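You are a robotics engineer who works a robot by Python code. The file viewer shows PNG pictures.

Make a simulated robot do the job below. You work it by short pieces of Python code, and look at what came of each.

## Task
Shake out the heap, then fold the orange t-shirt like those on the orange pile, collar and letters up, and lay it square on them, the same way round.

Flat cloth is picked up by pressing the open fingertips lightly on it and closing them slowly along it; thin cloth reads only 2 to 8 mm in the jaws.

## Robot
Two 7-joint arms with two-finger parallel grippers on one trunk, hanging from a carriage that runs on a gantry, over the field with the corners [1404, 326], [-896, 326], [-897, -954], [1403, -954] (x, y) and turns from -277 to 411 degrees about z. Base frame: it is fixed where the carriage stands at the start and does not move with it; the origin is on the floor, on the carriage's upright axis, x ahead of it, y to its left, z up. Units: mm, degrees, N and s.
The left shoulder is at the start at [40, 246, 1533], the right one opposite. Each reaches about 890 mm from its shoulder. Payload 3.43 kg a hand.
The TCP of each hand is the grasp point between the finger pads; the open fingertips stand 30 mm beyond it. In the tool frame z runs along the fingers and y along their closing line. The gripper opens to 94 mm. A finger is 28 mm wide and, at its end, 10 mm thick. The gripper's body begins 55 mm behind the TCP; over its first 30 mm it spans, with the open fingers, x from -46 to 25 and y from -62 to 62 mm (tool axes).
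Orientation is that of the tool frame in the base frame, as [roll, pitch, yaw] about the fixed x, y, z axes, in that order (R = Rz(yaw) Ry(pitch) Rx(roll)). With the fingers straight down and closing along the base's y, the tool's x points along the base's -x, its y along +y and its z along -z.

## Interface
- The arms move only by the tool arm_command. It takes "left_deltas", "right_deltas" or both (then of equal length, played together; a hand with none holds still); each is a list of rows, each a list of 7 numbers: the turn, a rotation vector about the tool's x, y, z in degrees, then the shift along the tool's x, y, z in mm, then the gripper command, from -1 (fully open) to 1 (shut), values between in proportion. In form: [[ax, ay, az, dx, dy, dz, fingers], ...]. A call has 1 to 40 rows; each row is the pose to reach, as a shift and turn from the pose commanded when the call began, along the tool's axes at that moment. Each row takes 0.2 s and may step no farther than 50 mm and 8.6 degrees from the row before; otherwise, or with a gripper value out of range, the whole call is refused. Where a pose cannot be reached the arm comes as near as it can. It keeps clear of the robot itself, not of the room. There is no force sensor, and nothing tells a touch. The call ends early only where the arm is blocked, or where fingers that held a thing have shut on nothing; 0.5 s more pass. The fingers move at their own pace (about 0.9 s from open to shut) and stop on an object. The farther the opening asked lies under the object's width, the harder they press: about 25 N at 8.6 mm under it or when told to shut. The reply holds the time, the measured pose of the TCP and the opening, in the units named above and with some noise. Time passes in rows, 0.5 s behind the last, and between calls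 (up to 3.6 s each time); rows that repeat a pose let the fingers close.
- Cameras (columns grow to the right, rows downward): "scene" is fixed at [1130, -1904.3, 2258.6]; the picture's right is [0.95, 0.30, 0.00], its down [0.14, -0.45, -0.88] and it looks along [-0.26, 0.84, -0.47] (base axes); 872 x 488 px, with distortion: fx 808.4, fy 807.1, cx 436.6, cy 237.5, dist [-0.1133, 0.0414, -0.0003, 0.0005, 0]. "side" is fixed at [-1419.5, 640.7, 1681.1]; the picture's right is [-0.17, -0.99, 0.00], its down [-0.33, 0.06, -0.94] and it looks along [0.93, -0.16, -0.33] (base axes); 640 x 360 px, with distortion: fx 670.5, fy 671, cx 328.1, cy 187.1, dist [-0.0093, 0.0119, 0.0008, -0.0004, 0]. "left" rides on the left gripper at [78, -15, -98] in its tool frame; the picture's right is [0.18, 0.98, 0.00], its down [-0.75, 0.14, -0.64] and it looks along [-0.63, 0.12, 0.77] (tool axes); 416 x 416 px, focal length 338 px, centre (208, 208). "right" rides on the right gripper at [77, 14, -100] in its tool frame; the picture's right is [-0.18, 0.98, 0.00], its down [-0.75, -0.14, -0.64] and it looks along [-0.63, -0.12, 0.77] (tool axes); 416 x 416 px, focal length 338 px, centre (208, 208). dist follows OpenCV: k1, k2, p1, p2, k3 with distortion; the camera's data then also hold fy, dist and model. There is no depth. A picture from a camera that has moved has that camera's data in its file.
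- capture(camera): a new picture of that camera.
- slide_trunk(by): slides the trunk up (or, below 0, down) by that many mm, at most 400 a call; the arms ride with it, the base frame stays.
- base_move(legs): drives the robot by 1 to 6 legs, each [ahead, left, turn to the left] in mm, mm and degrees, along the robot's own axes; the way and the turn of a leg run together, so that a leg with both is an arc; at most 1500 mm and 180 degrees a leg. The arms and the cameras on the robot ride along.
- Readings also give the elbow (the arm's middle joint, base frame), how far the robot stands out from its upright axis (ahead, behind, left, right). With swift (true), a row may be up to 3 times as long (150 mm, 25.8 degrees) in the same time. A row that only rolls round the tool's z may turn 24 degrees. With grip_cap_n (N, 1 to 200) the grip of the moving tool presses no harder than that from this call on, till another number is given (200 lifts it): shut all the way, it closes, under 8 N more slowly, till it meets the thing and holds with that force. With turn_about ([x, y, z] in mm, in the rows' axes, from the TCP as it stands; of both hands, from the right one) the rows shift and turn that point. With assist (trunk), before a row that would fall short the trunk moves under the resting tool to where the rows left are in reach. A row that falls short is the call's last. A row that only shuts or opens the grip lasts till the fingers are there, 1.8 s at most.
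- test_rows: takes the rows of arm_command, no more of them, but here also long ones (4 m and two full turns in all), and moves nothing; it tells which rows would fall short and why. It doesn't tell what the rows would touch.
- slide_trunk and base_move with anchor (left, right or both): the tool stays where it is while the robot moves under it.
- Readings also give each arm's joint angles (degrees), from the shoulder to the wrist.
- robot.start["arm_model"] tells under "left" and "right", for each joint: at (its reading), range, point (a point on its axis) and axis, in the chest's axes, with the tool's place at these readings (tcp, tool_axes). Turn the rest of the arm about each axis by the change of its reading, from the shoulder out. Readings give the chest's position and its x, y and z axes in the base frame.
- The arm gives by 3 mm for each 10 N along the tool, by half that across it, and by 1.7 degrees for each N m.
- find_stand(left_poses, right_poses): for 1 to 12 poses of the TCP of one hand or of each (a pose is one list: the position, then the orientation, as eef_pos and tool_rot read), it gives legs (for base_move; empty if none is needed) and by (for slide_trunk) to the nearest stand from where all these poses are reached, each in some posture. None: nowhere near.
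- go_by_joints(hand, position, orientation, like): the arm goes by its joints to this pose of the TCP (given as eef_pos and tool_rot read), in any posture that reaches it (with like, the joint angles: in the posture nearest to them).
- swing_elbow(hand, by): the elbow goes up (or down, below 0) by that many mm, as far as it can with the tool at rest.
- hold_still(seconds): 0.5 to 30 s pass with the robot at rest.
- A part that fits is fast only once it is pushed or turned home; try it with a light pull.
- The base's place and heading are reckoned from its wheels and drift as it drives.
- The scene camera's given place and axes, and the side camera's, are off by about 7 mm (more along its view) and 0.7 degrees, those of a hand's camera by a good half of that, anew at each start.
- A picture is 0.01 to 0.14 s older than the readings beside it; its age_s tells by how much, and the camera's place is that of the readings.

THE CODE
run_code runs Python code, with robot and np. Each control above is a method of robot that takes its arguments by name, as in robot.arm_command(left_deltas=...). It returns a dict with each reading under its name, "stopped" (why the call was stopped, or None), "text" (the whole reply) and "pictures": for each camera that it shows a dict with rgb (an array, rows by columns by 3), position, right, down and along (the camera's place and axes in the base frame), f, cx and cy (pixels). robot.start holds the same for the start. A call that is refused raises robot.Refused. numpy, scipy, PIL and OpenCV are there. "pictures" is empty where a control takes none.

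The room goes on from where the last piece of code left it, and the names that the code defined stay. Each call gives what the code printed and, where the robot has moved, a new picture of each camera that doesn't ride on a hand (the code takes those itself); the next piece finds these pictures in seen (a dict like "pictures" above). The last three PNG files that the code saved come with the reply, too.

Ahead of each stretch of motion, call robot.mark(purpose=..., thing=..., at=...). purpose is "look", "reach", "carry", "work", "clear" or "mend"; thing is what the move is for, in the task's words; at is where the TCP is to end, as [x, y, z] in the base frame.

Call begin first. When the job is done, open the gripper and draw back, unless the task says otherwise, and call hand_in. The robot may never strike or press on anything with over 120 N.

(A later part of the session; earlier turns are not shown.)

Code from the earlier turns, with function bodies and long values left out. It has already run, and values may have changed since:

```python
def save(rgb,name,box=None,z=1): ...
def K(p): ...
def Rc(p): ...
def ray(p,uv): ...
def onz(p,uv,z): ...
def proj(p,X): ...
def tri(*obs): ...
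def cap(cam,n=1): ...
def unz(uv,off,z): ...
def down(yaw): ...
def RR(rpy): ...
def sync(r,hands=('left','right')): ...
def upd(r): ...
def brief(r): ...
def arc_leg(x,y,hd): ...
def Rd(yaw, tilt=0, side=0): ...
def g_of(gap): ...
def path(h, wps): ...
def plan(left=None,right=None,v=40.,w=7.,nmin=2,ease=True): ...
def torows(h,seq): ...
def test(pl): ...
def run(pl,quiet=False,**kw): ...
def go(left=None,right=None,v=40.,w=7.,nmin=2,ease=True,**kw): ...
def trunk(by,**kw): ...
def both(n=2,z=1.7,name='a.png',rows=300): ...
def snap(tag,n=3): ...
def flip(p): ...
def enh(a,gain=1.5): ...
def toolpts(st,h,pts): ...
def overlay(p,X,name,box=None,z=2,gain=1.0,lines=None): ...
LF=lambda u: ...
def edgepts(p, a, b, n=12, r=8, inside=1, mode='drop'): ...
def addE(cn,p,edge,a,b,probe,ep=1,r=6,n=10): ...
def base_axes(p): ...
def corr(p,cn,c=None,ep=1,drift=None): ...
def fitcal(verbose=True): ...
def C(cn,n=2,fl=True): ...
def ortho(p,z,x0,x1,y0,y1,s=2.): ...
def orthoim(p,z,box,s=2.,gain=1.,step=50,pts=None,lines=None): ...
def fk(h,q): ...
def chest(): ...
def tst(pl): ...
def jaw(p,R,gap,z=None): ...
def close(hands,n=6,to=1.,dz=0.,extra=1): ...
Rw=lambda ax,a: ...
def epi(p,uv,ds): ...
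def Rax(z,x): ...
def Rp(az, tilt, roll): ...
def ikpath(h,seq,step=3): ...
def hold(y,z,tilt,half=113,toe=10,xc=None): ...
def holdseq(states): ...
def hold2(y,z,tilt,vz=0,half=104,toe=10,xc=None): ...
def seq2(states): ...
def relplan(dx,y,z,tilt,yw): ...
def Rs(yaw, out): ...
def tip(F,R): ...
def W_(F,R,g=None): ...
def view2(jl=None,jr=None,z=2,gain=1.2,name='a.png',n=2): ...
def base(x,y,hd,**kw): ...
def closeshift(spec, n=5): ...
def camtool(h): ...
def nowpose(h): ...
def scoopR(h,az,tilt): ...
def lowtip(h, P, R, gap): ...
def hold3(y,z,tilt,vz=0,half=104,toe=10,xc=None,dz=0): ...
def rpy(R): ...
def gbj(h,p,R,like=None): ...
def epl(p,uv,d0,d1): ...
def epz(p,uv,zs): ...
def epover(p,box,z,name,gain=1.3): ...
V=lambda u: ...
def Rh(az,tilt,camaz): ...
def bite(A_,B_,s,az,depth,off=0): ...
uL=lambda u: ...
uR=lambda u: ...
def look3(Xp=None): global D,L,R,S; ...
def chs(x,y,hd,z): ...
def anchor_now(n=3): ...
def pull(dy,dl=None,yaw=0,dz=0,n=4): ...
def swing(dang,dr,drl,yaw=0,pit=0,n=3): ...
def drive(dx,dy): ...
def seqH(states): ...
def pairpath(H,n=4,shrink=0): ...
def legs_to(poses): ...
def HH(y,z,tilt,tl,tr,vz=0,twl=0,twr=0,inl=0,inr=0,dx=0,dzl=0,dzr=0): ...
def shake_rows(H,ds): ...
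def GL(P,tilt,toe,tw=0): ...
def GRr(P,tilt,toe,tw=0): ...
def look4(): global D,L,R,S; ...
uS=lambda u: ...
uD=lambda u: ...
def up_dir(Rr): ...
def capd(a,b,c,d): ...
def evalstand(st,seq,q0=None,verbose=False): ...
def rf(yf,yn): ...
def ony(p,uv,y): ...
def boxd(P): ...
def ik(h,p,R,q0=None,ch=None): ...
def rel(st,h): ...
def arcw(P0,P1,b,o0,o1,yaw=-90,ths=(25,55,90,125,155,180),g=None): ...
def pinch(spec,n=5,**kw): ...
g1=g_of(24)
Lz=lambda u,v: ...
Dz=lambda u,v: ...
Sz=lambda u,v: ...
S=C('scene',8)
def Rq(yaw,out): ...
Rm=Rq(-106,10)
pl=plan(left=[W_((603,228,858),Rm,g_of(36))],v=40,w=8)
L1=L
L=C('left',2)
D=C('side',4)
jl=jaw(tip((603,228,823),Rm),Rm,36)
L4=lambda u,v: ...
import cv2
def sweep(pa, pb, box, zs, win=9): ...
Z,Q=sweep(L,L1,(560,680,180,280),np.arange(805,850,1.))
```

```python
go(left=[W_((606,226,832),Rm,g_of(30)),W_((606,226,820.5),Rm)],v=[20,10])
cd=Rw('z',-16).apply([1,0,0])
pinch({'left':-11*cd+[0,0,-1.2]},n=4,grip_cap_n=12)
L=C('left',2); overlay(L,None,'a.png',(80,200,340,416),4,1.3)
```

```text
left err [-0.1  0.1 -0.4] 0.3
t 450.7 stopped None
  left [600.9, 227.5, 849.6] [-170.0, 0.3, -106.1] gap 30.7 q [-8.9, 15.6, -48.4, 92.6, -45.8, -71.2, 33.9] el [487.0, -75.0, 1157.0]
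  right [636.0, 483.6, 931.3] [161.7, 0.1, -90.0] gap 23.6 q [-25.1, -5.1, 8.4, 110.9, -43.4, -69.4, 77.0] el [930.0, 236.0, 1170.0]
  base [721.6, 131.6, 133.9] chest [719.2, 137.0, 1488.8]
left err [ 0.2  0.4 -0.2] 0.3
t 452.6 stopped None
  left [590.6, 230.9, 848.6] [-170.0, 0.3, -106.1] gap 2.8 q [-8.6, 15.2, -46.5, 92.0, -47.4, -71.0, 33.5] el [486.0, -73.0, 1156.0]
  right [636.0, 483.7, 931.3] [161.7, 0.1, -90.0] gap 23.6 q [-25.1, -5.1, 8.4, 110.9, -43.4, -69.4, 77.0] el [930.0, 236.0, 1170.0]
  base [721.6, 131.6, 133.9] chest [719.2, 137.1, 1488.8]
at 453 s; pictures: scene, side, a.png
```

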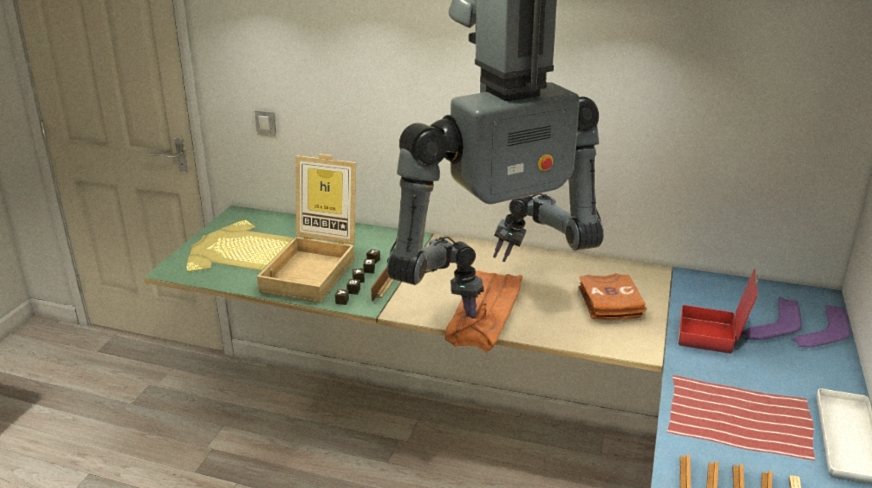

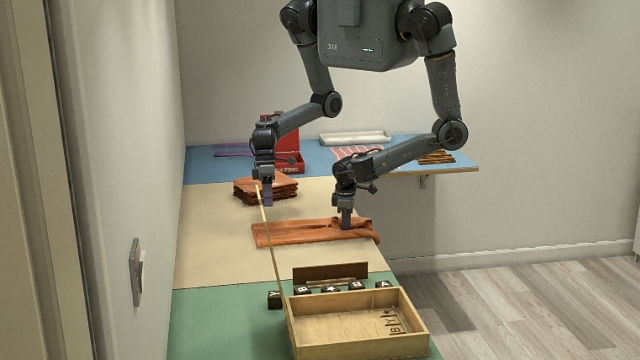

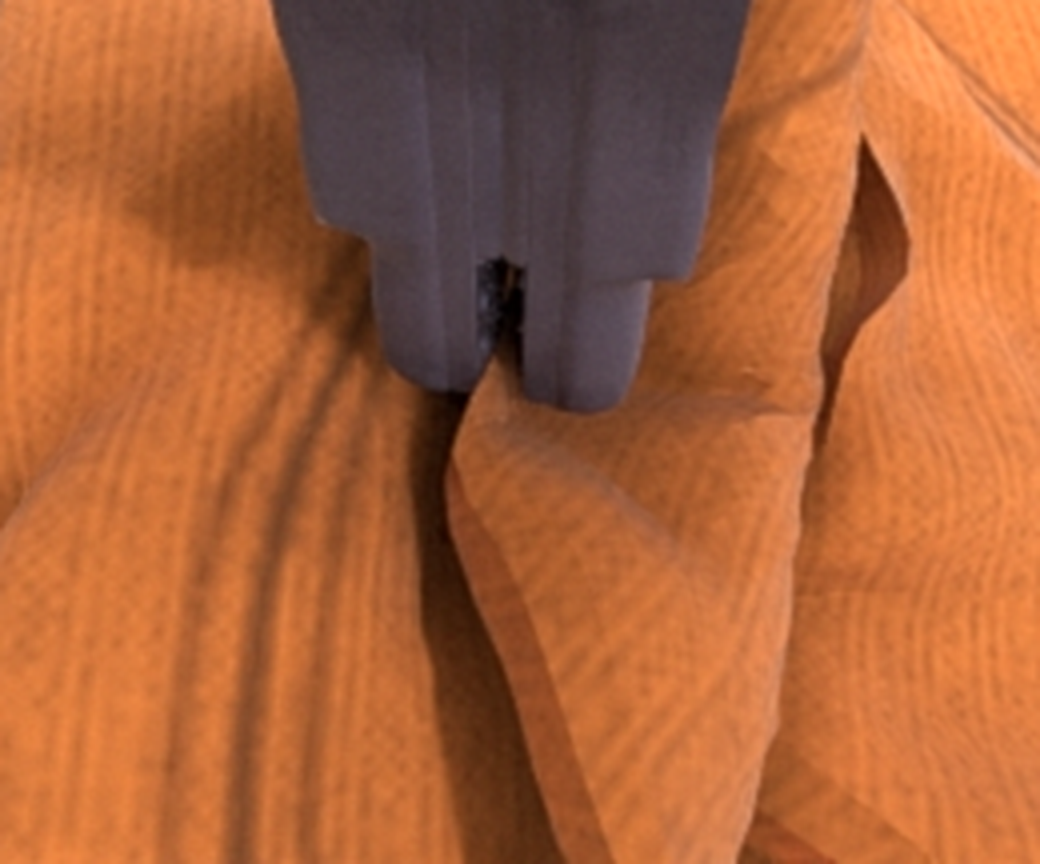

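```python
def arcq(P0,P1,b,o0,o1,y0,y1,ths=(30,60,90,125,155,180)):
    P0=np.array(P0,float);P1=np.array(P1,float);w=[]
    for th in ths:
        u=(1-np.cos(np.radians(th)))/2
        F=P0+(P1-P0)*u; F[2]=P0[2]+(P1[2]-P0[2])*th/180+b*np.sin(np.radians(th))
        w.append(W_(F,Rq(y0+(y1-y0)*th/180,o0+(o1-o0)*th/180)))
    return w
pl=plan(left=arcq((595.5,229,819),(664,200,828),34,10,-25,-106,-110),v=22,w=6); print(tst(pl)); run(pl)
L=C('left',2); overlay(L,None,'a.png',(40,200,380,416),3,1.3)
S=C('scene',4);D=C('side',4);overlay(S,None,'c.png',(440,285,515,355),14,1.3);overlay(D,None,'b.png',(315,205,390,255),14,1.3)
```

```text
every row is in reach
left err [-1.  -0.4 -0.3] 0.2
t 455.4 stopped None
  left [674.9, 195.3, 854.9] [154.9, -0.1, -110.1] gap 2.8 q [20.0, 6.7, -118.0, 87.9, -10.5, -92.7, 62.5] el [434.0, 60.0, 1165.0]
  right [635.8, 483.6, 931.3] [161.7, 0.1, -90.0] gap 23.6 q [-25.1, -5.1, 8.4, 110.9, -43.4, -69.4, 77.0] el [930.0, 236.0, 1170.0]
  base [721.6, 131.6, 133.9] chest [719.1, 137.0, 1488.8]
at 455 s; pictures: scene, side, a.png, c.png, b.png
```

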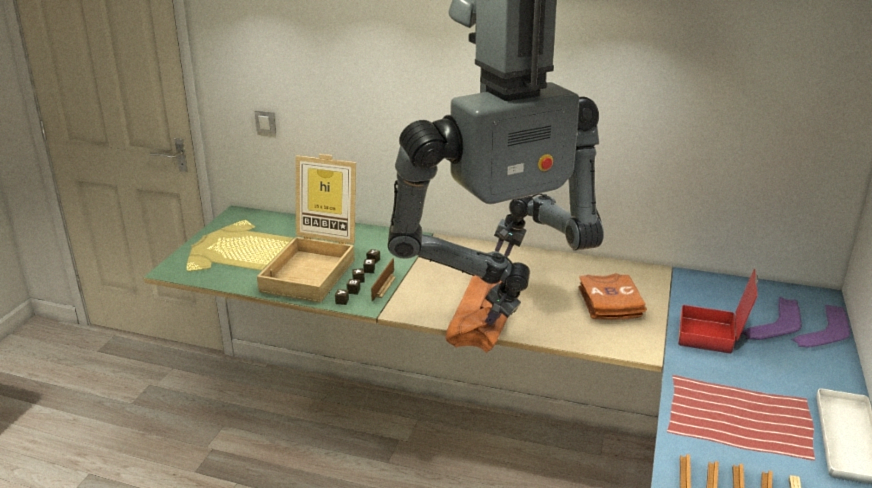

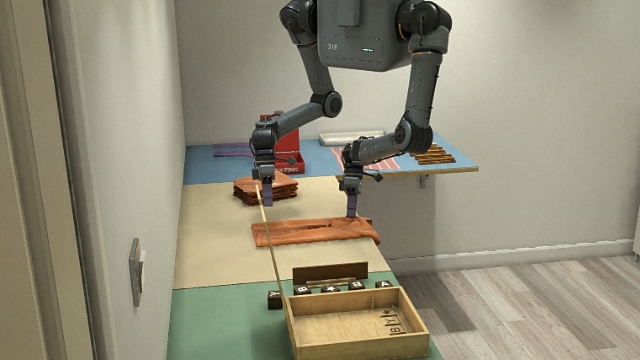

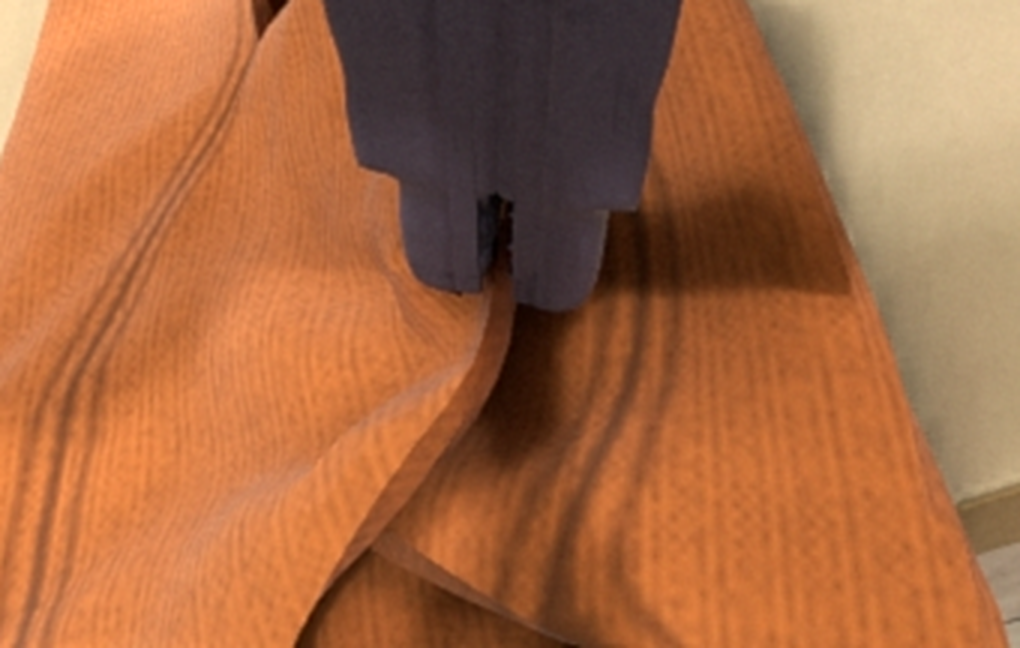

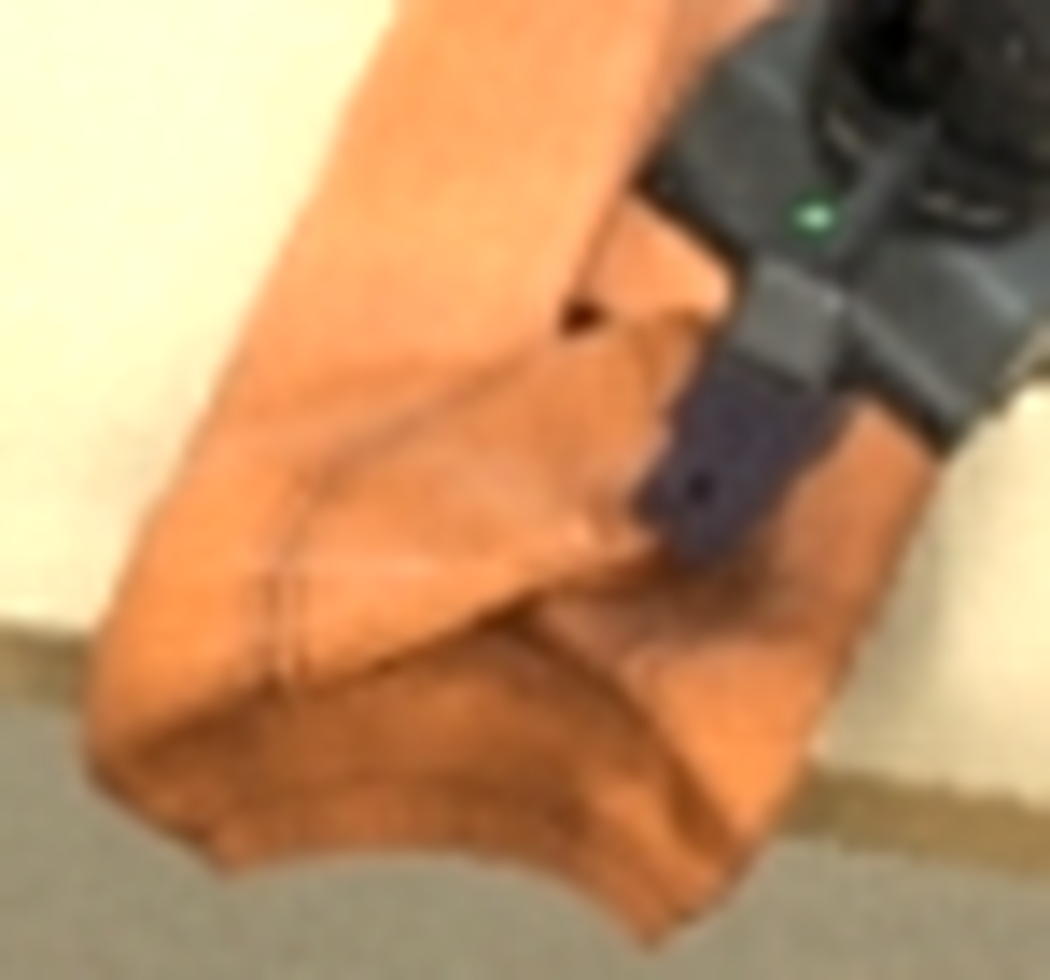

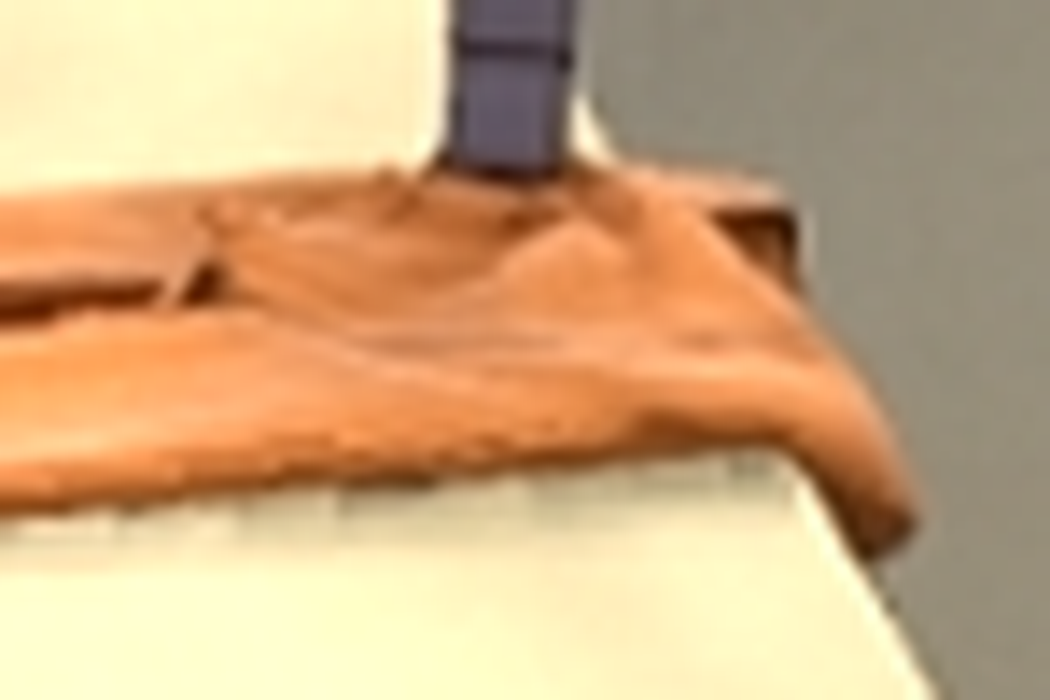

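```python
R1=Rq(-110,-28); F=np.array([669,197,823.])
go(left=[W_(F,R1)],v=12)
robot.mark(purpose='clear',thing='orange t-shirt: left sleeve',at=[690,215,945])
cl=R1.apply([0,1,0]); cl=cl*np.sign(cl[2]); ax=R1.apply([0,0,-1]); print(cl,ax)
run({'left':[(tip(F+cl*s,R1),R1,g1) for s in (3,9,10)]},grip_cap_n=200)
pl=plan(left=[W_(F+cl*10+ax*25+[7,-2,0],R1),W_((680,215,915),Rq(-110,-5))],v=[18,35]); print(tst(pl)); run(pl)
L=C('left',2); overlay(L,None,'a.png',(40,160,380,416),3,1.3)
S=C('scene',4);D=C('side',4);overlay(S,None,'c.png',(430,260,540,360),10,1.2);overlay(D,None,'b.png',(240,200,390,260),10,1.3)
```

```text
left err [-0.3  0.4 -0.5] 0.1
t 456.1 stopped None
  left [681.9, 192.6, 849.0] [151.9, 0.0, -110.0] gap 2.8 q [19.8, 3.8, -121.2, 84.3, -9.4, -94.4, 64.6] el [448.0, 69.0, 1164.0]
  right [636.3, 483.7, 931.3] [161.8, 0.1, -90.0] gap 23.6 q [-25.1, -5.1, 8.4, 110.9, -43.3, -69.4, 77.0] el [930.0, 237.0, 1170.0]
  base [721.6, 131.6, 133.9] chest [719.4, 137.1, 1488.8]
[-0.82969934  0.30198586  0.46947156] [ 0.44115896 -0.16056873  0.88294759]
left err [-1.  -0.2 -0.4] 0.1
t 457.1 stopped None
  left [672.9, 195.0, 853.8] [151.9, 0.0, -110.0] gap 23.9 q [20.6, 5.0, -120.4, 86.2, -9.7, -94.7, 64.0] el [440.0, 68.0, 1165.0]
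  right [635.9, 483.6, 931.3] [161.7, 0.1, -90.0] gap 23.6 q [-25.1, -5.1, 8.4, 110.9, -43.4, -69.4, 77.0] el [930.0, 236.0, 1170.0]
  base [721.6, 131.6, 133.9] chest [719.2, 137.0, 1488.8]
every row is in reach
left err [-1.1 -0.1  0.1] 0.3
t 458.8 stopped None
  left [681.4, 214.0, 945.0] [175.1, -0.3, -110.1] gap 23.9 q [1.8, 18.7, -84.4, 109.8, -15.5, -93.5, 35.8] el [449.0, -51.0, 1158.0]
  right [635.8, 483.6, 931.3] [161.7, 0.1, -90.0] gap 23.6 q [-25.1, -5.1, 8.5, 110.9, -43.4, -69.4, 77.0] el [930.0, 236.0, 1170.0]
  base [721.6, 131.6, 133.9] chest [719.2, 137.0, 1488.8]
at 459 s; pictures: scene, side, a.png, c.png, b.png
```

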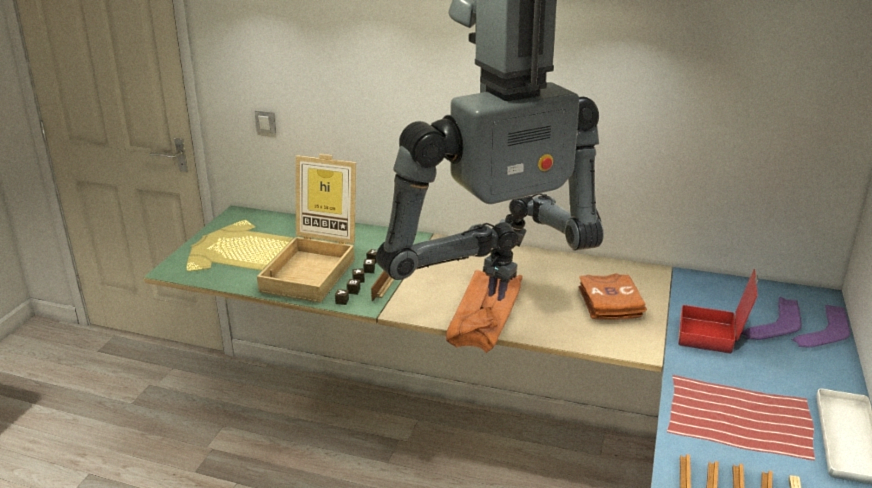

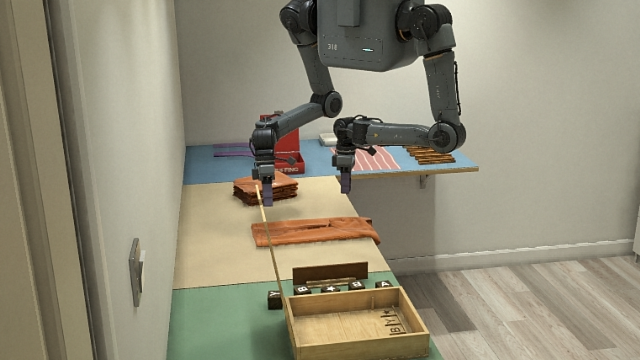

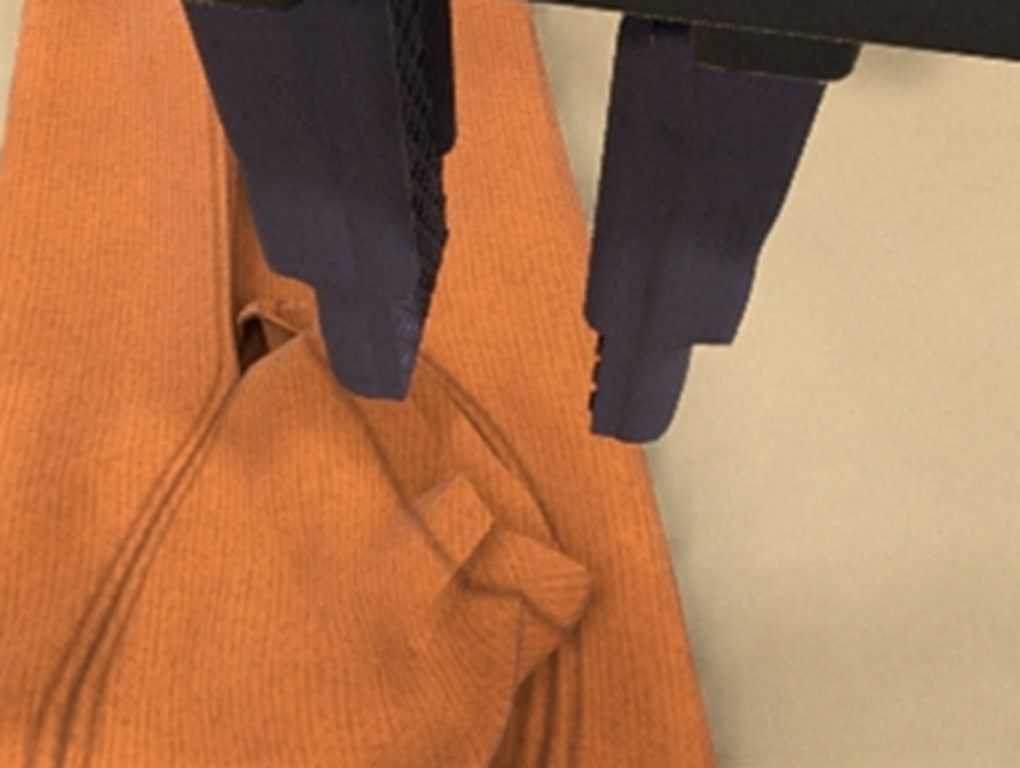

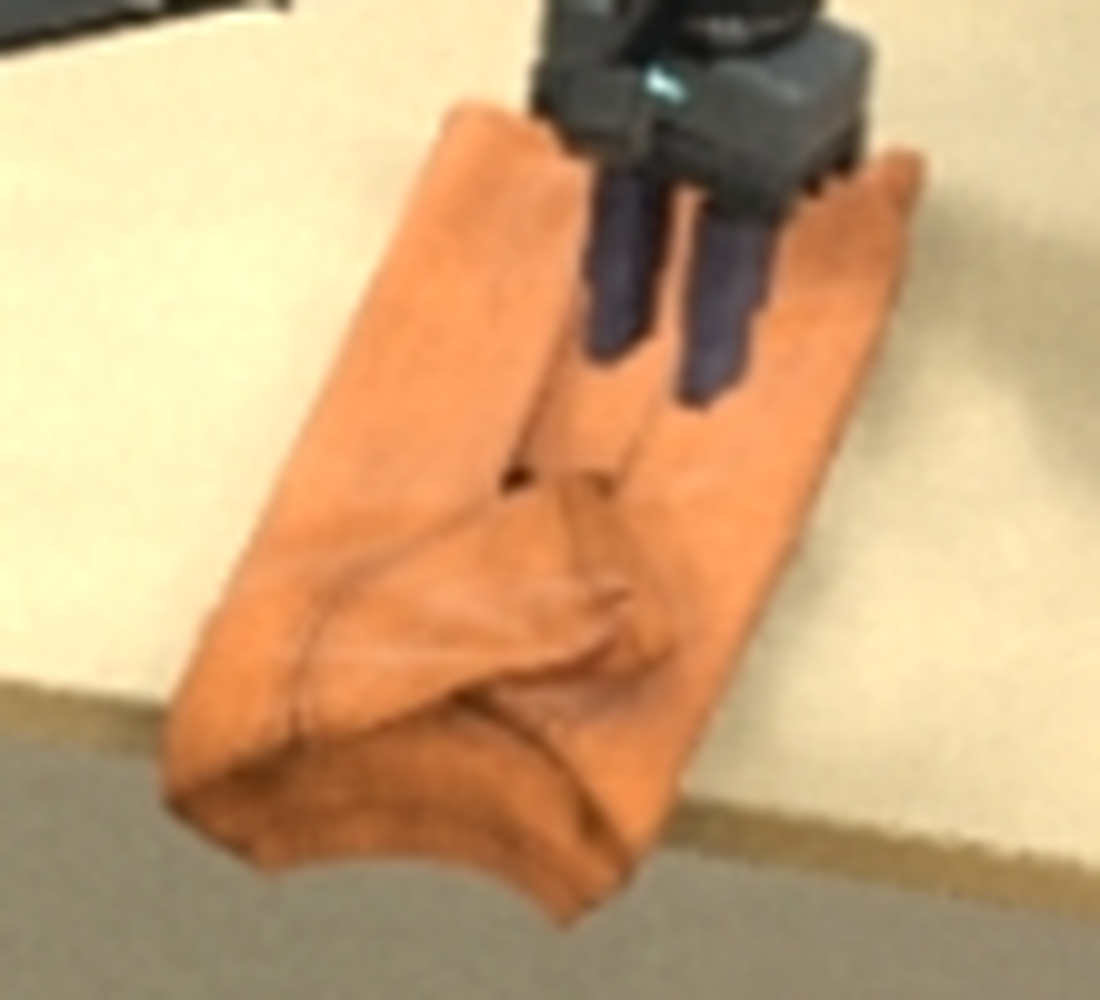

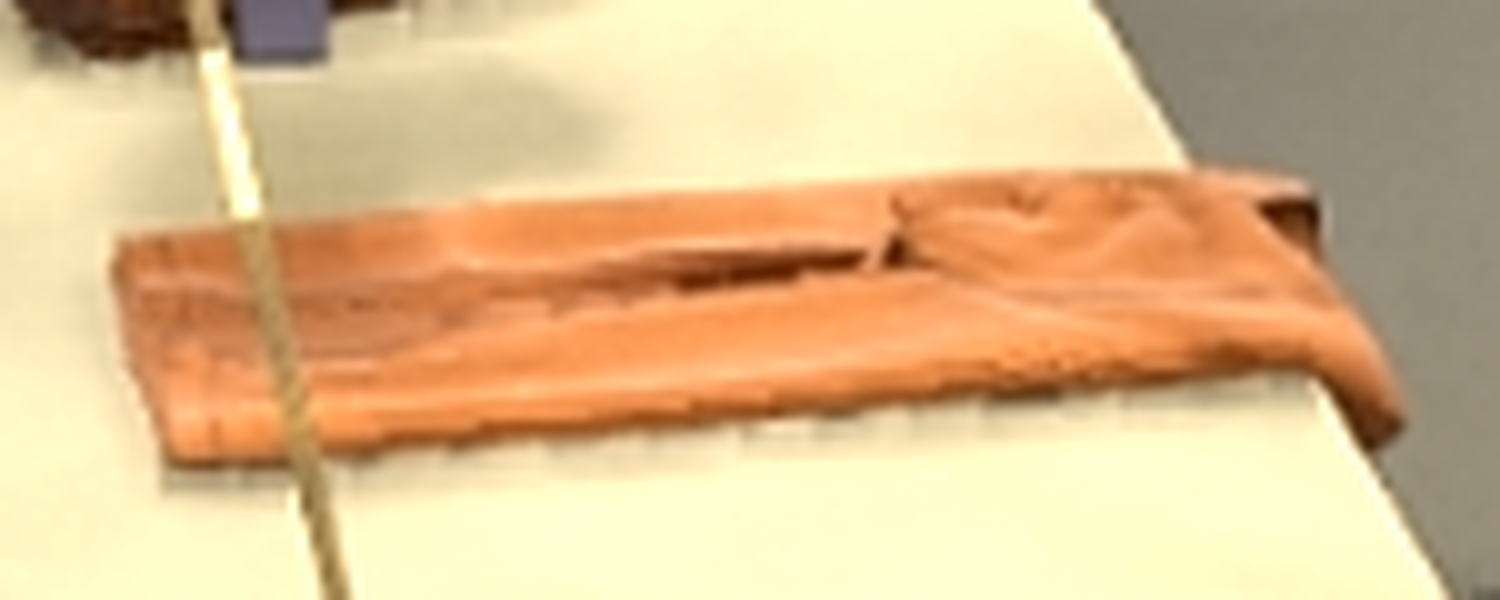

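```python
def RH(h,a,hd=90.,lean=0.,toe=0.):
    # closing line in the heading's vertical plane, camera outward; a>0 fingers point ahead; lean: hand's back leans outward
    s=1 if h=='left' else -1
    return Rw('z',hd-90)*Rw('x',a)*Rw('y',-s*lean)*Rd(180 if h=='left' else 0)*Rw('z',s*toe)
print(RH('left',0,lean=10).apply([0,0,1]),RH('left',30).apply([0,0,1]))
def pair(c,hd,half,a,lean=0):
    e=np.array([np.sin(np.radians(hd)),-np.cos(np.radians(hd)),0])
    return {'left':(np.array(c)-e*half,RH('left',a,hd,lean)),'right':(np.array(c)+e*half,RH('right',a,hd,lean))}
def seqof(ps): return {h:[p[h] for p in ps] for h in ('left','right')}
hemseq=seqof([pair((616,512,807),91,60,-6),pair((618,450,900),91,60,5),pair((620,320,960),91,60,20),pair((622,135,825),91,60,45)])
q0={'left':[-10,20,-50,90,10,-70,-50],'right':[-10,20,-50,90,10,-70,-50]}
for st in [(618,50,90,1489),(618,100,90,1489),(618,50,90,1430),(618,0,90,1430)]:
    print(st,evalstand(st,hemseq,q0=q0,verbose=True))
```

```text
[ 1.73648178e-01  1.22464680e-16 -9.84807753e-01] [ 1.23259516e-32  5.00000000e-01 -8.66025404e-01]
left [556. 511. 807.] [ 32.  -2. -36.  35. -45. -60. -17.] 0.1 [ 402.  292. 1217.]
left [558. 449. 900.] [ 14.   8. -33.  82. -69. -78.  12.] 0.1 [ 343.  197. 1167.]
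left [560. 319. 960.] [  9.  26. -60. 117. -63. -87.  37.] 0.0 [ 247.  152. 1179.]
left [562. 134. 825.] [  21.   -2. -136.   76.  -68. -106.  116.] 0.2 [ 406.  189. 1165.]
right [676. 513. 807.] [ 32.  -3. -36.  34. -43. -61. -21.] 0.1 [ 829.  293. 1218.]
right [678. 451. 900.] [ 14.   8. -33.  82. -69. -77.  10.] 0.1 [ 894.  199. 1168.]
right [680. 321. 960.] [ 10.  28. -61. 118. -61. -85.  35.] 0.0 [ 999.  158. 1184.]
right [682. 136. 825.] [  22.   -2. -137.   78.  -70. -106.  118.] 0.3 [ 834.  195. 1167.]
(618, 50, 90, 1489) {'err': 0, 'marg': 9, 'sing': 3, 'ey': 293, 'tr': 71, 'arm': 114}
left [556. 511. 807.] [ 28.   4. -46.  48. -57. -58.   3.] 0.1 [ 369.  319. 1199.]
left [558. 449. 900.] [  6.   9. -32.  91. -69. -82.  12.] 0.1 [ 337.  200. 1156.]
left [560. 319. 960.] [  7.  27. -66. 120. -69. -92.  48.] 0.0 [ 244.  192. 1178.]
left [562. 134. 825.] [  15.   -3. -137.   74.  -64. -109.  114.] 0.3 [ 410.  205. 1157.]
right [676. 513. 807.] [ 29.   4. -46.  47. -56. -58.   0.] 0.0 [ 863.  322. 1201.]
right [678. 451. 900.] [  6.   9. -32.  91. -69. -81.  10.] 0.1 [ 899.  202. 1156.]
right [680. 321. 960.] [ 10.  29. -68. 121. -67. -89.  47.] 0.0 [1002.  203. 1184.]
right [682. 136. 825.] [  15.   -2. -138.   74.  -68. -110.  117.] 0.3 [ 831.  208. 1157.]
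(618, 100, 90, 1489) {'err': 0, 'marg': 5, 'sing': 1, 'ey': 322, 'tr': 72, 'arm': 119}
left [556. 511. 807.] [ 36.   3. -42.  46. -69. -59.  10.] 0.1 [ 378.  308. 1169.]
left [558. 449. 900.] [  1.   3. -32. 100.   2. -95. -60.] 0.0 [ 371.  121. 1091.]
left [560. 319. 960.] [  6.  32. -66. 129.  -9. -95. -11.] 0.0 [ 219.  134. 1129.]
left [562. 134. 825.] [  27.    5. -136.   97.  -43. -112.   90.] 0.4 [ 365.  225. 1118.]
right [676. 513. 807.] [ 35.   1. -40.  45. -67. -62.   5.] 0.1 [ 853.  306. 1167.]
right [678. 451. 900.] [  1.   3. -31. 100.   3. -95. -63.] 0.0 [ 864.  122. 1091.]
right [680. 321. 960.] [  4.  32. -64. 129.  -9. -94. -14.] 0.0 [1021.  127. 1130.]
right [682. 136. 825.] [  28.    6. -136.   97.  -47. -112.   93.] 0.4 [ 876.  228. 1119.]
(618, 50, 90, 1430) {'err': 0, 'marg': 3, 'sing': 4, 'ey': 308, 'tr': 84, 'arm': 117}
left [556. 511. 807.] [ 39.  -4. -30.  32. -51. -66. -16.] 0.1 [ 409.  274. 1186.]
left [558. 449. 900.] [  7.  -1. -27.  92.   0. -94. -62.] 0.1 [ 392.  109. 1097.]
left [560. 319. 960.] [  4.  27. -58. 124.  -0. -94. -27.] 0.0 [ 241.   80. 1118.]
left [562. 134. 825.] [  33.    6. -134.   99.  -44. -108.   88.] 0.3 [ 358.  208. 1135.]
right [676. 513. 807.] [ 39.  -4. -29.  32. -49. -67. -20.] 0.1 [ 823.  273. 1186.]
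right [678. 451. 900.] [  7.  -1. -27.  91.   0. -94. -64.] 0.1 [ 843.  110. 1098.]
right [680. 321. 960.] [  2.  27. -55. 125.  -3. -93. -29.] 0.0 [ 994.   69. 1117.]
right [682. 136. 825.] [  34.    7. -135.   99.  -49. -108.   93.] 0.3 [ 883.  210. 1136.]
(618, 0, 90, 1430) {'err': 0, 'marg': 7, 'sing': 3, 'ey': 274, 'tr': 76, 'arm': 120}
at 459 s; pictures: none, as the robot has not moved
```

```python
hemseq=seqof([pair((616,512,807),91,62,-6),pair((618,450,890),91,62,5,3),pair((620,320,950),91,62,18,5),pair((621,190,900),91,62,30,5),pair((622,135,825),91,62,35,5)])
for st in [(618,-30,90,1400),(618,-60,90,1350),(618,0,90,1460),(618,-90,90,1300)]:
    print(st,evalstand(st,hemseq,q0=q0,verbose=False)); 
    evalstand(st,{'left':hemseq['left']},q0=q0,verbose=True)
```

```text
(618, -30, 90, 1400) {'err': 0, 'marg': 15, 'sing': 0, 'ey': 259, 'tr': 69, 'arm': 123}
left [554. 511. 807.] [ 43.  -5. -24.  30. -49. -70. -21.] 0.1 [ 415.  259. 1173.]
left [556. 449. 890.] [ 10.  -4. -24.  90.   8. -95. -73.] 0.1 [ 409.   96. 1073.]
left [558. 319. 950.] [ -4.  19. -45. 125.  10. -93. -52.] 0.0 [ 283.   11. 1071.]
left [559. 189. 900.] [  50.   29. -123.  129.  -10.  -90.   40.] 0.0 [ 231.  236. 1188.]
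left [560. 134. 825.] [  45.   12. -132.  113.  -45.  -95.   86.] 0.0 [ 323.  231. 1146.]
(618, -60, 90, 1350) {'err': 0, 'marg': 10, 'sing': 4, 'ey': 251, 'tr': 69, 'arm': 125}
left [554. 511. 807.] [ 49.  -6. -20.  27. -54. -75. -19.] 0.1 [ 420.  251. 1150.]
left [556. 449. 890.] [  17.   -4.  -27.   89.   24. -102.  -85.] 0.1 [ 409.  107. 1037.]
left [558. 319. 950.] [   1.   14.  -41.  126.   13. -102.  -58.] 0.1 [ 309.   12. 1017.]
left [559. 189. 900.] [  7.  30. -62. 133. -69. -96.  45.] 0.1 [ 228.   30. 1046.]
left [560. 134. 825.] [  35.   23. -109.  120.  -67. -100.   85.] 0.0 [ 265.  154. 1078.]
(618, 0, 90, 1460) {'err': 1, 'marg': 5, 'sing': 1, 'ey': 283, 'tr': 68, 'arm': 122}
left [554. 511. 807.] [ 37.  -6. -26.  28. -35. -66. -33.] 0.1 [ 421.  266. 1211.]
left [556. 449. 890.] [ 18.   4. -25.  77. -69. -77.   4.] 0.1 [ 360.  170. 1146.]
left [558. 319. 950.] [  0.  20. -39. 117. -64. -82.  18.] 0.0 [ 273.   64. 1135.]
left [559. 189. 900.] [  46.   18. -123.  117.  -52.  -89.   84.] 0.0 [ 289.  265. 1218.]
left [560. 134. 825.] [  38.    0. -138.   96.  -70.  -92.  119.] 0.5 [ 390.  229. 1178.]
(618, -90, 90, 1300) {'err': 0, 'marg': 5, 'sing': 7, 'ey': 241, 'tr': 63, 'arm': 118}
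left [554. 511. 807.] [ 54.  -8. -13.  24. -53. -80. -23.] 0.1 [ 426.  239. 1129.]
left [556. 449. 890.] [  23.   -6.  -23.   88.   15. -107.  -80.] 0.2 [ 420.  109. 1003.]
left [558. 319. 950.] [   7.    8.  -37.  126.   11. -110.  -62.] 0.4 [341.  17. 968.]
left [559. 189. 900.] [ -11.   16.  -36.  138.  -69. -100.   17.] 0.2 [296. -89. 971.]
left [560. 134. 825.] [  27.   30.  -92.  129.  -64. -100.   66.] 0.0 [ 228.   88. 1025.]
at 459 s; pictures: none, as the robot has not moved
```

```python
def show(st,ps,q=None):
    print('stand',st); 
    for h in ('left','right'):
        qq=(q or q0)[h]
        for p in ps:
            F,R=p[h]; qq,e,el=ik(h,tip(F,R),R,qq,chs(*st)); print('  ',h,np.round(F),qq,e,el)
qf={'left':[0,5,-20,80,0,-70,-60],'right':[0,5,-20,80,0,-70,-60]}
show((618,120,91,1470),[pair((616,512,807),91,60,-6),pair((617,472,912),91,60,15)],qf)
show((618,-185,91,1470),[pair((621,167,912),91,60,15),pair((622,135,825),91,60,38)],qf)
show((618,-185,91,1250),[pair((620,148,800),91,65,85),pair((620,148,800),91,65,65)],qf)
show((618,-300,91,1250),[pair((620,148,800),91,65,85),pair((620,230,1000),91,65,30),pair((620,230,1050),91,65,0)],qf)
u=np.array([np.cos(np.radians(112)),np.sin(np.radians(112)),0]);pc=np.array([1018,456,0.])
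for d in (160,260):
    b=pc-u*d
    show((b[0],b[1],112,1533),[pair(pc-u*95+[0,0,1050],112,65,0),pair(pc+u*20+[0,0,990],112,65,-25),pair(pc+u*70+[0,0,875],112,65,-45)],qf)
```

```text
stand (618, 120, 91, 1470)
   left [556. 511. 807.] [ 18.   3. -33.  60. -56. -72.  -6.] 0.1 [ 370.  288. 1156.]
   left [557. 471. 912.] [  8.  19. -46. 103. -52. -81.  10.] 0.0 [ 283.  219. 1147.]
   right [676. 513. 807.] [ 19.   4. -34.  60. -58. -70.  -3.] 0.1 [ 868.  300. 1158.]
   right [677. 473. 912.] [  7.  20. -44. 104. -53. -80.   9.] 0.0 [ 956.  226. 1148.]
stand (618, -185, 91, 1470)
   left [561. 166. 912.] [ -0.  17. -50. 106.   9. -83. -47.] 0.0 [ 293. -133. 1139.]
   left [562. 134. 825.] [  2.  19. -80.  87.  52. -49. -56.] 0.0 [ 287. -131. 1141.]
   right [681. 168. 912.] [ -3.  18. -47. 107.   8. -82. -49.] 0.0 [ 947. -134. 1140.]
   right [682. 136. 825.] [ -4.  20. -70.  90.  49. -44. -61.] 0.0 [ 952. -154. 1142.]
stand (618, -185, 91, 1250)
   left [555. 147. 800.] [-22.  14. -61. 100.  63.  12. -85.] 0.0 [ 318. -263.  934.]
   left [555. 147. 800.] [-22.  15. -61. 114.  64. -14. -97.] 0.0 [ 313. -264.  935.]
   right [685. 149. 800.] [-26.  14. -56. 102.  58.  14. -86.] 0.0 [ 925. -270.  941.]
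   right [685. 149. 800.] [-27.  15. -55. 116.  58. -13. -97.] 0.0 [ 928. -275.  944.]
stand (618, -300, 91, 1250)
   left [555. 147. 800.] [ -4.  13. -64.  92.  63.  -2. -78.] 0.0 [ 320. -274.  914.]
   left [ 555.  229. 1000.] [  29.    6.  -38.  115.   12. -111.  -63.] 0.4 [353. -78. 966.]
   left [ 555.  229. 1050.] [  30.  -11.  -19.  105.    0. -114.  -69.] 79.8 [443. -71. 980.]
   right [685. 149. 800.] [ -9.  14. -57.  95.  57.   1. -80.] 0.0 [ 921. -288.  916.]
   right [ 685.  231. 1000.] [  27.    7.  -35.  117.   11. -111.  -66.] 0.4 [883. -78. 961.]
   right [ 685.  231. 1050.] [  29.  -10.  -17.  108.    0. -114.  -71.] 82.0 [795. -69. 974.]
stand (np.float64(1077.937054946546), np.float64(307.650583269314), 112, 1533)
   left [ 993.  344. 1050.] [ -33.   21.  -43.  135.  -53. -102.    9.] 0.1 [ 802.   67. 1250.]
   left [950. 450. 990.] [ -21.   -1.  -28.  110.    3. -114.  -64.] 1.9 [ 889.  173. 1207.]
   left [932. 497. 875.] [   4.  -11.  -18.   59.   20. -109.  -88.] 0.2 [ 886.  327. 1205.]
   right [1114.  392. 1050.] [ -33.   21.  -43.  135.  -53. -102.    9.] 0.1 [1444.  326. 1250.]
   right [1071.  499.  990.] [ -21.   -1.  -28.  110.    3. -114.  -64.] 1.9 [1307.  342. 1207.]
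   right [1052.  545.  875.] [   4.  -11.  -18.   59.   20. -109.  -89.] 0.2 [1202.  455. 1205.]
stand (np.float64(1115.3977142881372), np.float64(214.93219781263528), 112, 1533)
   left [ 993.  344. 1050.] [ -19.   23.  -50.  132.   -2. -102.  -34.] 0.1 [ 801.   40. 1223.]
   left [950. 450. 990.] [  -7.   -7.  -21.   98.    1. -114.  -68.] 9.9 [ 925.  165. 1197.]
   left [932. 497. 875.] [ 33. -12.  -0.  17. -25. -95. -53.] 0.2 [ 863.  378. 1272.]
   right [1114.  392. 1050.] [ -19.   23.  -50.  132.   -2. -102.  -34.] 0.1 [1463.  308. 1223.]
   right [1071.  499.  990.] [  -7.   -7.  -21.   98.    1. -114.  -68.] 9.9 [1287.  312. 1197.]
   right [1052.  545.  875.] [ 33. -12.  -0.  17. -25. -95. -53.] 0.2 [1184.  508. 1272.]
at 459 s; pictures: none, as the robot has not moved
```

```python
robot.mark(purpose='reach',thing='orange t-shirt: hem, both corners',at=[556,525,835])
base(618,120,91)
def WP(p,g=None): return {h:W_(p[h][0],p[h][1],g) for h in p}
def plan2(ws,**kw): return plan(left=[w['left'] for w in ws],right=[w['right'] for w in ws],**kw)
gp=g_of(50)
for half,lean in ((60,0),(64,0),(64,5),(68,0),(68,6)):
    ws=[WP(pair((616,527,850),91,half,-6,lean),gp),WP(pair((616,520,806),91,half,-6,lean)),WP(pair((617,505,860),91,half,3,lean)),WP(pair((617,472,912),91,half,15,lean))]
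    pl=plan2(ws,v=45,w=8.3); print(half,lean,len(pl['left']),tst(pl))
```

```text
t 461.2 stopped None
  left [639.9, 207.1, 944.9] [174.9, -0.2, -152.4] gap 23.9 q [2.1, 18.6, -84.7, 109.7, -15.4, -93.5, 36.2] el [289.0, 170.0, 1158.0]
  right [787.9, 436.8, 931.3] [161.7, 0.1, -132.4] gap 23.6 q [-25.1, -5.1, 8.4, 110.9, -43.4, -69.4, 77.0] el [839.0, 56.0, 1170.0]
  base [613.4, 123.9, 91.9] chest [615.8, 124.7, 1488.8]
60 0 23 every row is in reach
64 0 23 every row is in reach
64 5 23 every row is in reach
68 0 23 every row is in reach
68 6 23 every row is in reach
at 461 s; pictures: scene, side
```

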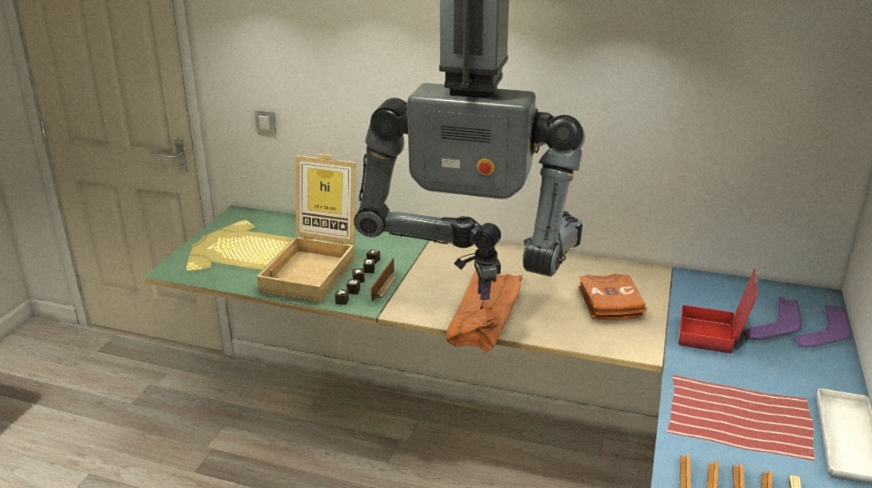

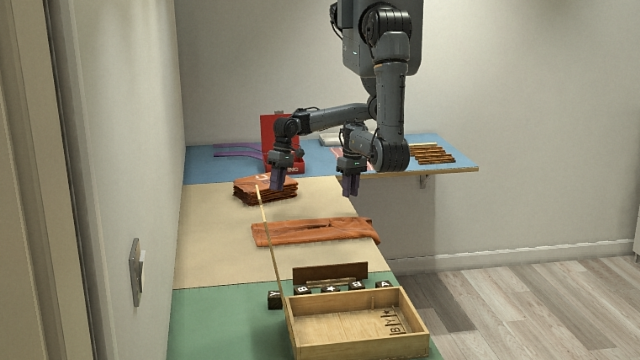

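```python
P1=pair((616,527,850),91,63,-6)
wl=[W_((560,450,880),RH('left',-4,91),gp),W_(*P1['left'],gp)]; wr=[W_((715,510,875),RH('right',-4,72),gp),W_(*P1['right'],gp)]
pl=plan(left=wl,right=wr,v=45,w=8.3); print(len(pl['left']),tst(pl)); run(pl)
L=C('left',2);U=C('right',2)
P2=pair((616,527,805),91,63,-6)
jl,jr=[jaw(tip(*P2[h]),P2[h][1],50) for h in ('left','right')]
a=overlay(L,None,'a.png',(0,116,416,416),2,1.2,lines=[jl]);b=overlay(U,None,'a.png',(0,116,416,416),2,1.2,lines=[jr]);save(np.hstack([np.array(a),np.array(b)]),'a.png')
a=orthoim(L,810,(500,640,450,590),s=5,gain=1.2,step=20,lines=[jl]); b=orthoim(U,810,(600,740,450,590),s=5,gain=1.2,step=20,lines=[jr]); save(np.hstack([np.array(a),np.array(b)]),'b.png')
```

```text
18 every row is in reach
left err [ 0.1  0.3 -0. ] 0.2
right err [ 0.1 -0.4 -0.4] 0.3
t 465.2 stopped None
  left [553.1, 529.3, 879.8] [-173.9, 0.1, -179.1] gap 50.8 q [10.9, -3.1, -21.6, 68.5, -36.7, -84.2, -32.7] el [395.0, 251.0, 1162.0]
  right [679.0, 530.8, 879.4] [173.9, -0.1, 0.7] gap 49.6 q [17.2, 2.4, -25.3, 63.8, -63.9, -76.8, -3.0] el [858.0, 299.0, 1173.0]
  base [613.3, 123.9, 91.9] chest [615.7, 124.6, 1488.4]
at 465 s; pictures: scene, side, a.png, b.png
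```

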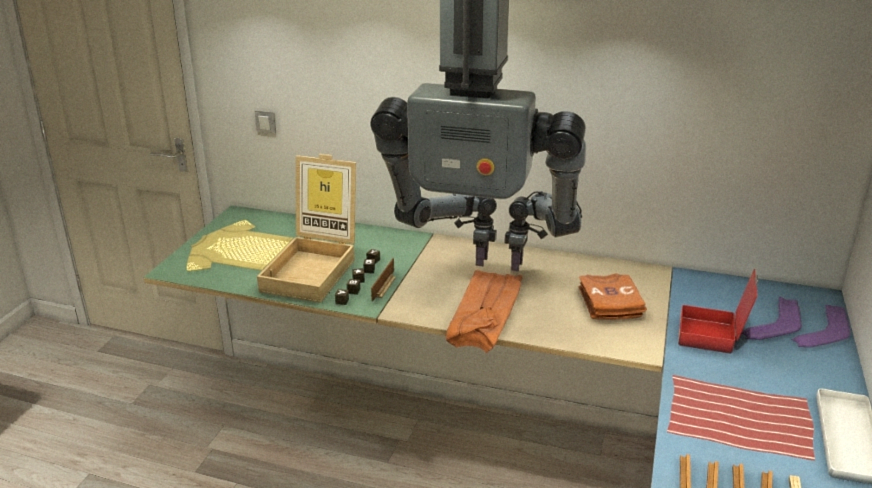

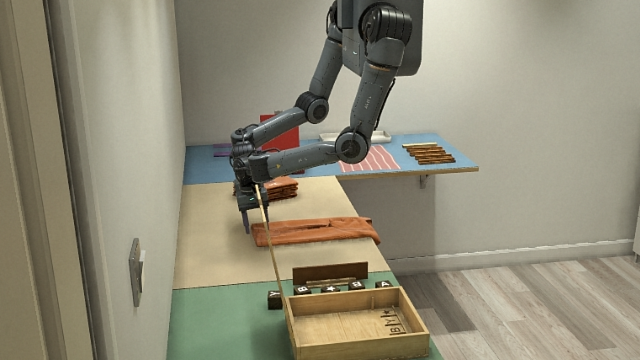

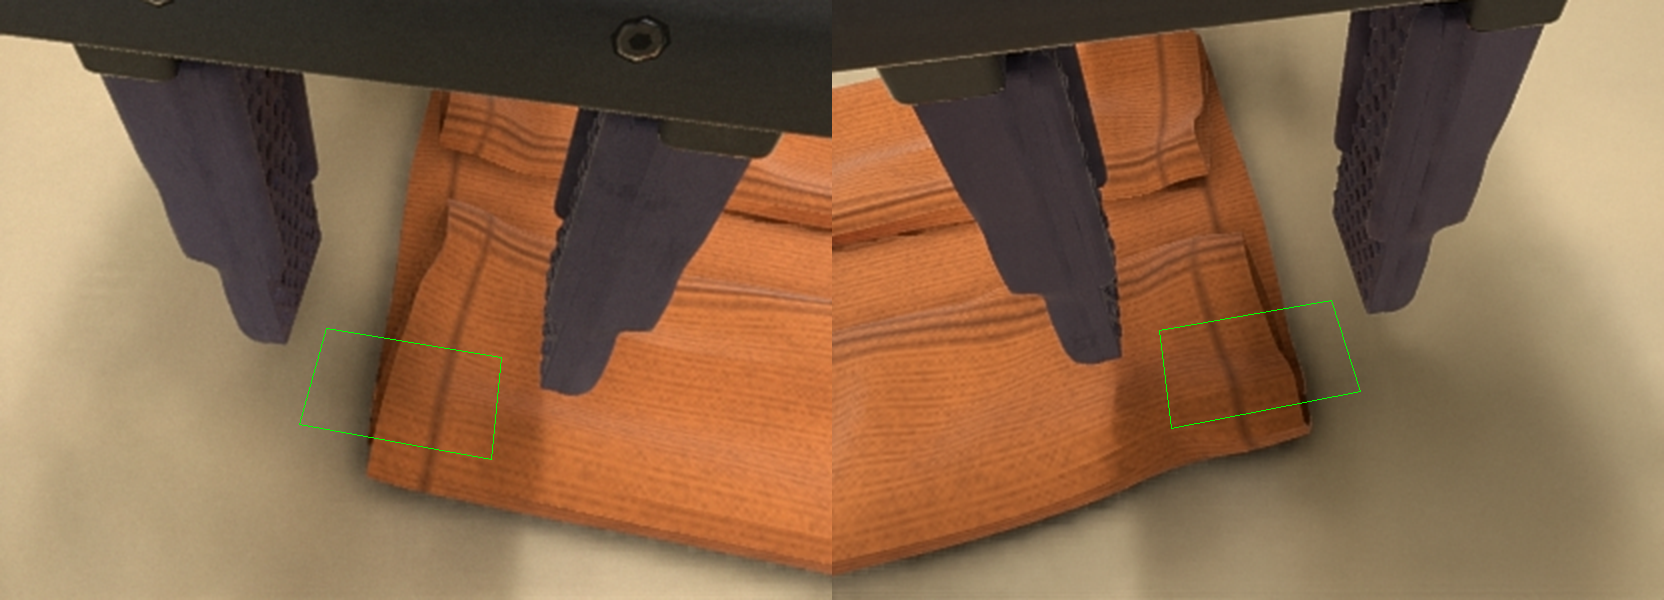

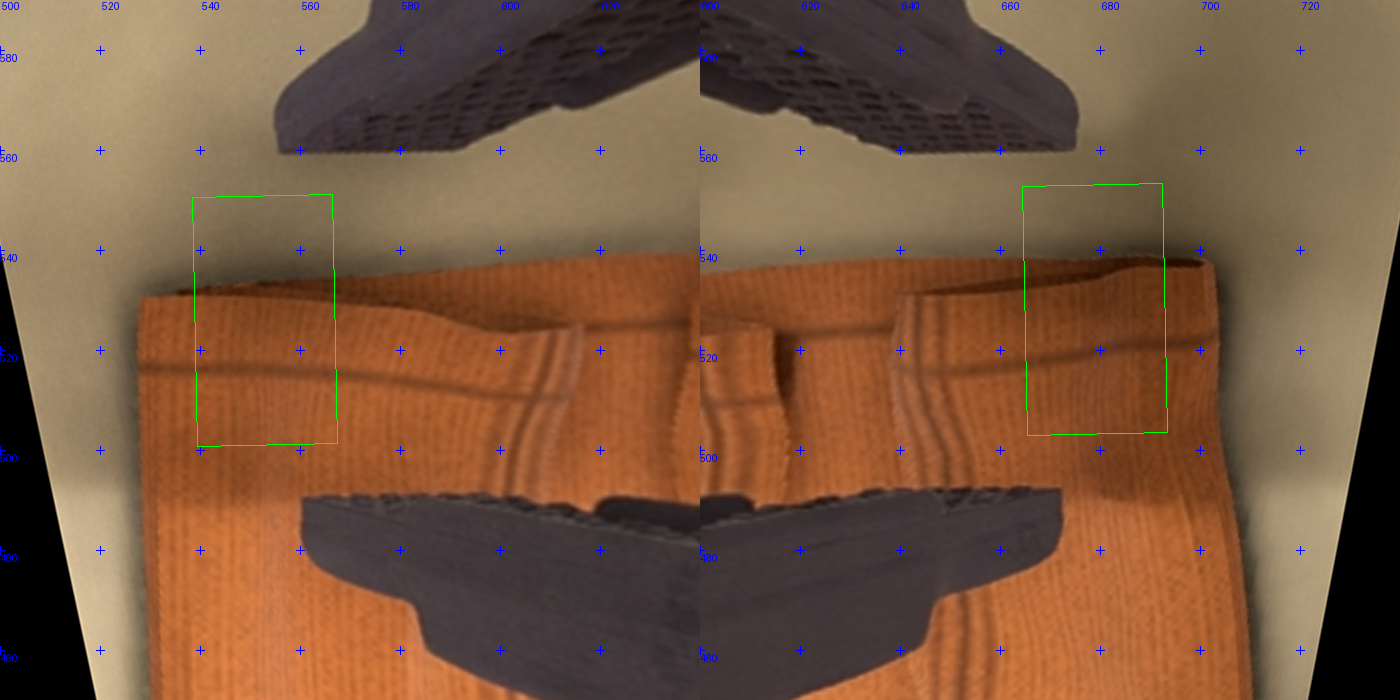

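```python
Rl,Rr=RH('left',-9,92),RH('right',-9,92); g38=g_of(38)
pl=plan(left=[W_((552,520.5,820),Rl,g38),W_((552,520.5,805.2),Rl)],right=[W_((679,526,820),Rr,g38),W_((679,526,805.4),Rr)],v=[22,9]); print(tst(pl)); run(pl)
pinch({'left':(0.5,-14,2.3),'right':(0.5,-14,2.3)},grip_cap_n=18)
L,U=view2()
```

```text
every row is in reach
left err [ 0.1  0.  -0.6] 0.1
right err [-0.3  0.3 -0.2] 0.4
t 466.6 stopped None
  left [551.9, 525.2, 834.2] [-171.1, 0.0, -177.9] gap 37.5 q [15.2, -3.2, -24.6, 55.4, -32.5, -76.6, -33.9] el [397.0, 274.0, 1170.0]
  right [678.5, 531.0, 834.8] [171.0, -0.2, 1.7] gap 37.5 q [22.0, 2.3, -32.3, 50.5, -53.8, -68.0, -10.7] el [853.0, 324.0, 1184.0]
  base [613.2, 123.9, 91.9] chest [615.6, 124.7, 1488.4]
left err [ 0.3  0.5 -0. ] 0.2
right err [-0.   0.   0.5] 0.2
t 469.6 stopped None
  left [552.6, 511.7, 837.1] [-171.2, 0.0, -177.9] gap 4.0 q [12.4, -2.5, -24.6, 59.6, -33.5, -78.0, -32.8] el [392.9, 259.0, 1165.0]
  right [679.3, 516.7, 837.8] [171.0, -0.2, 2.1] gap 3.4 q [19.4, 3.2, -31.8, 54.8, -56.0, -69.7, -8.6] el [859.0, 310.0, 1177.0]
  base [613.2, 123.9, 91.9] chest [615.6, 124.8, 1488.4]
at 470 s; pictures: scene, side, a.png
```

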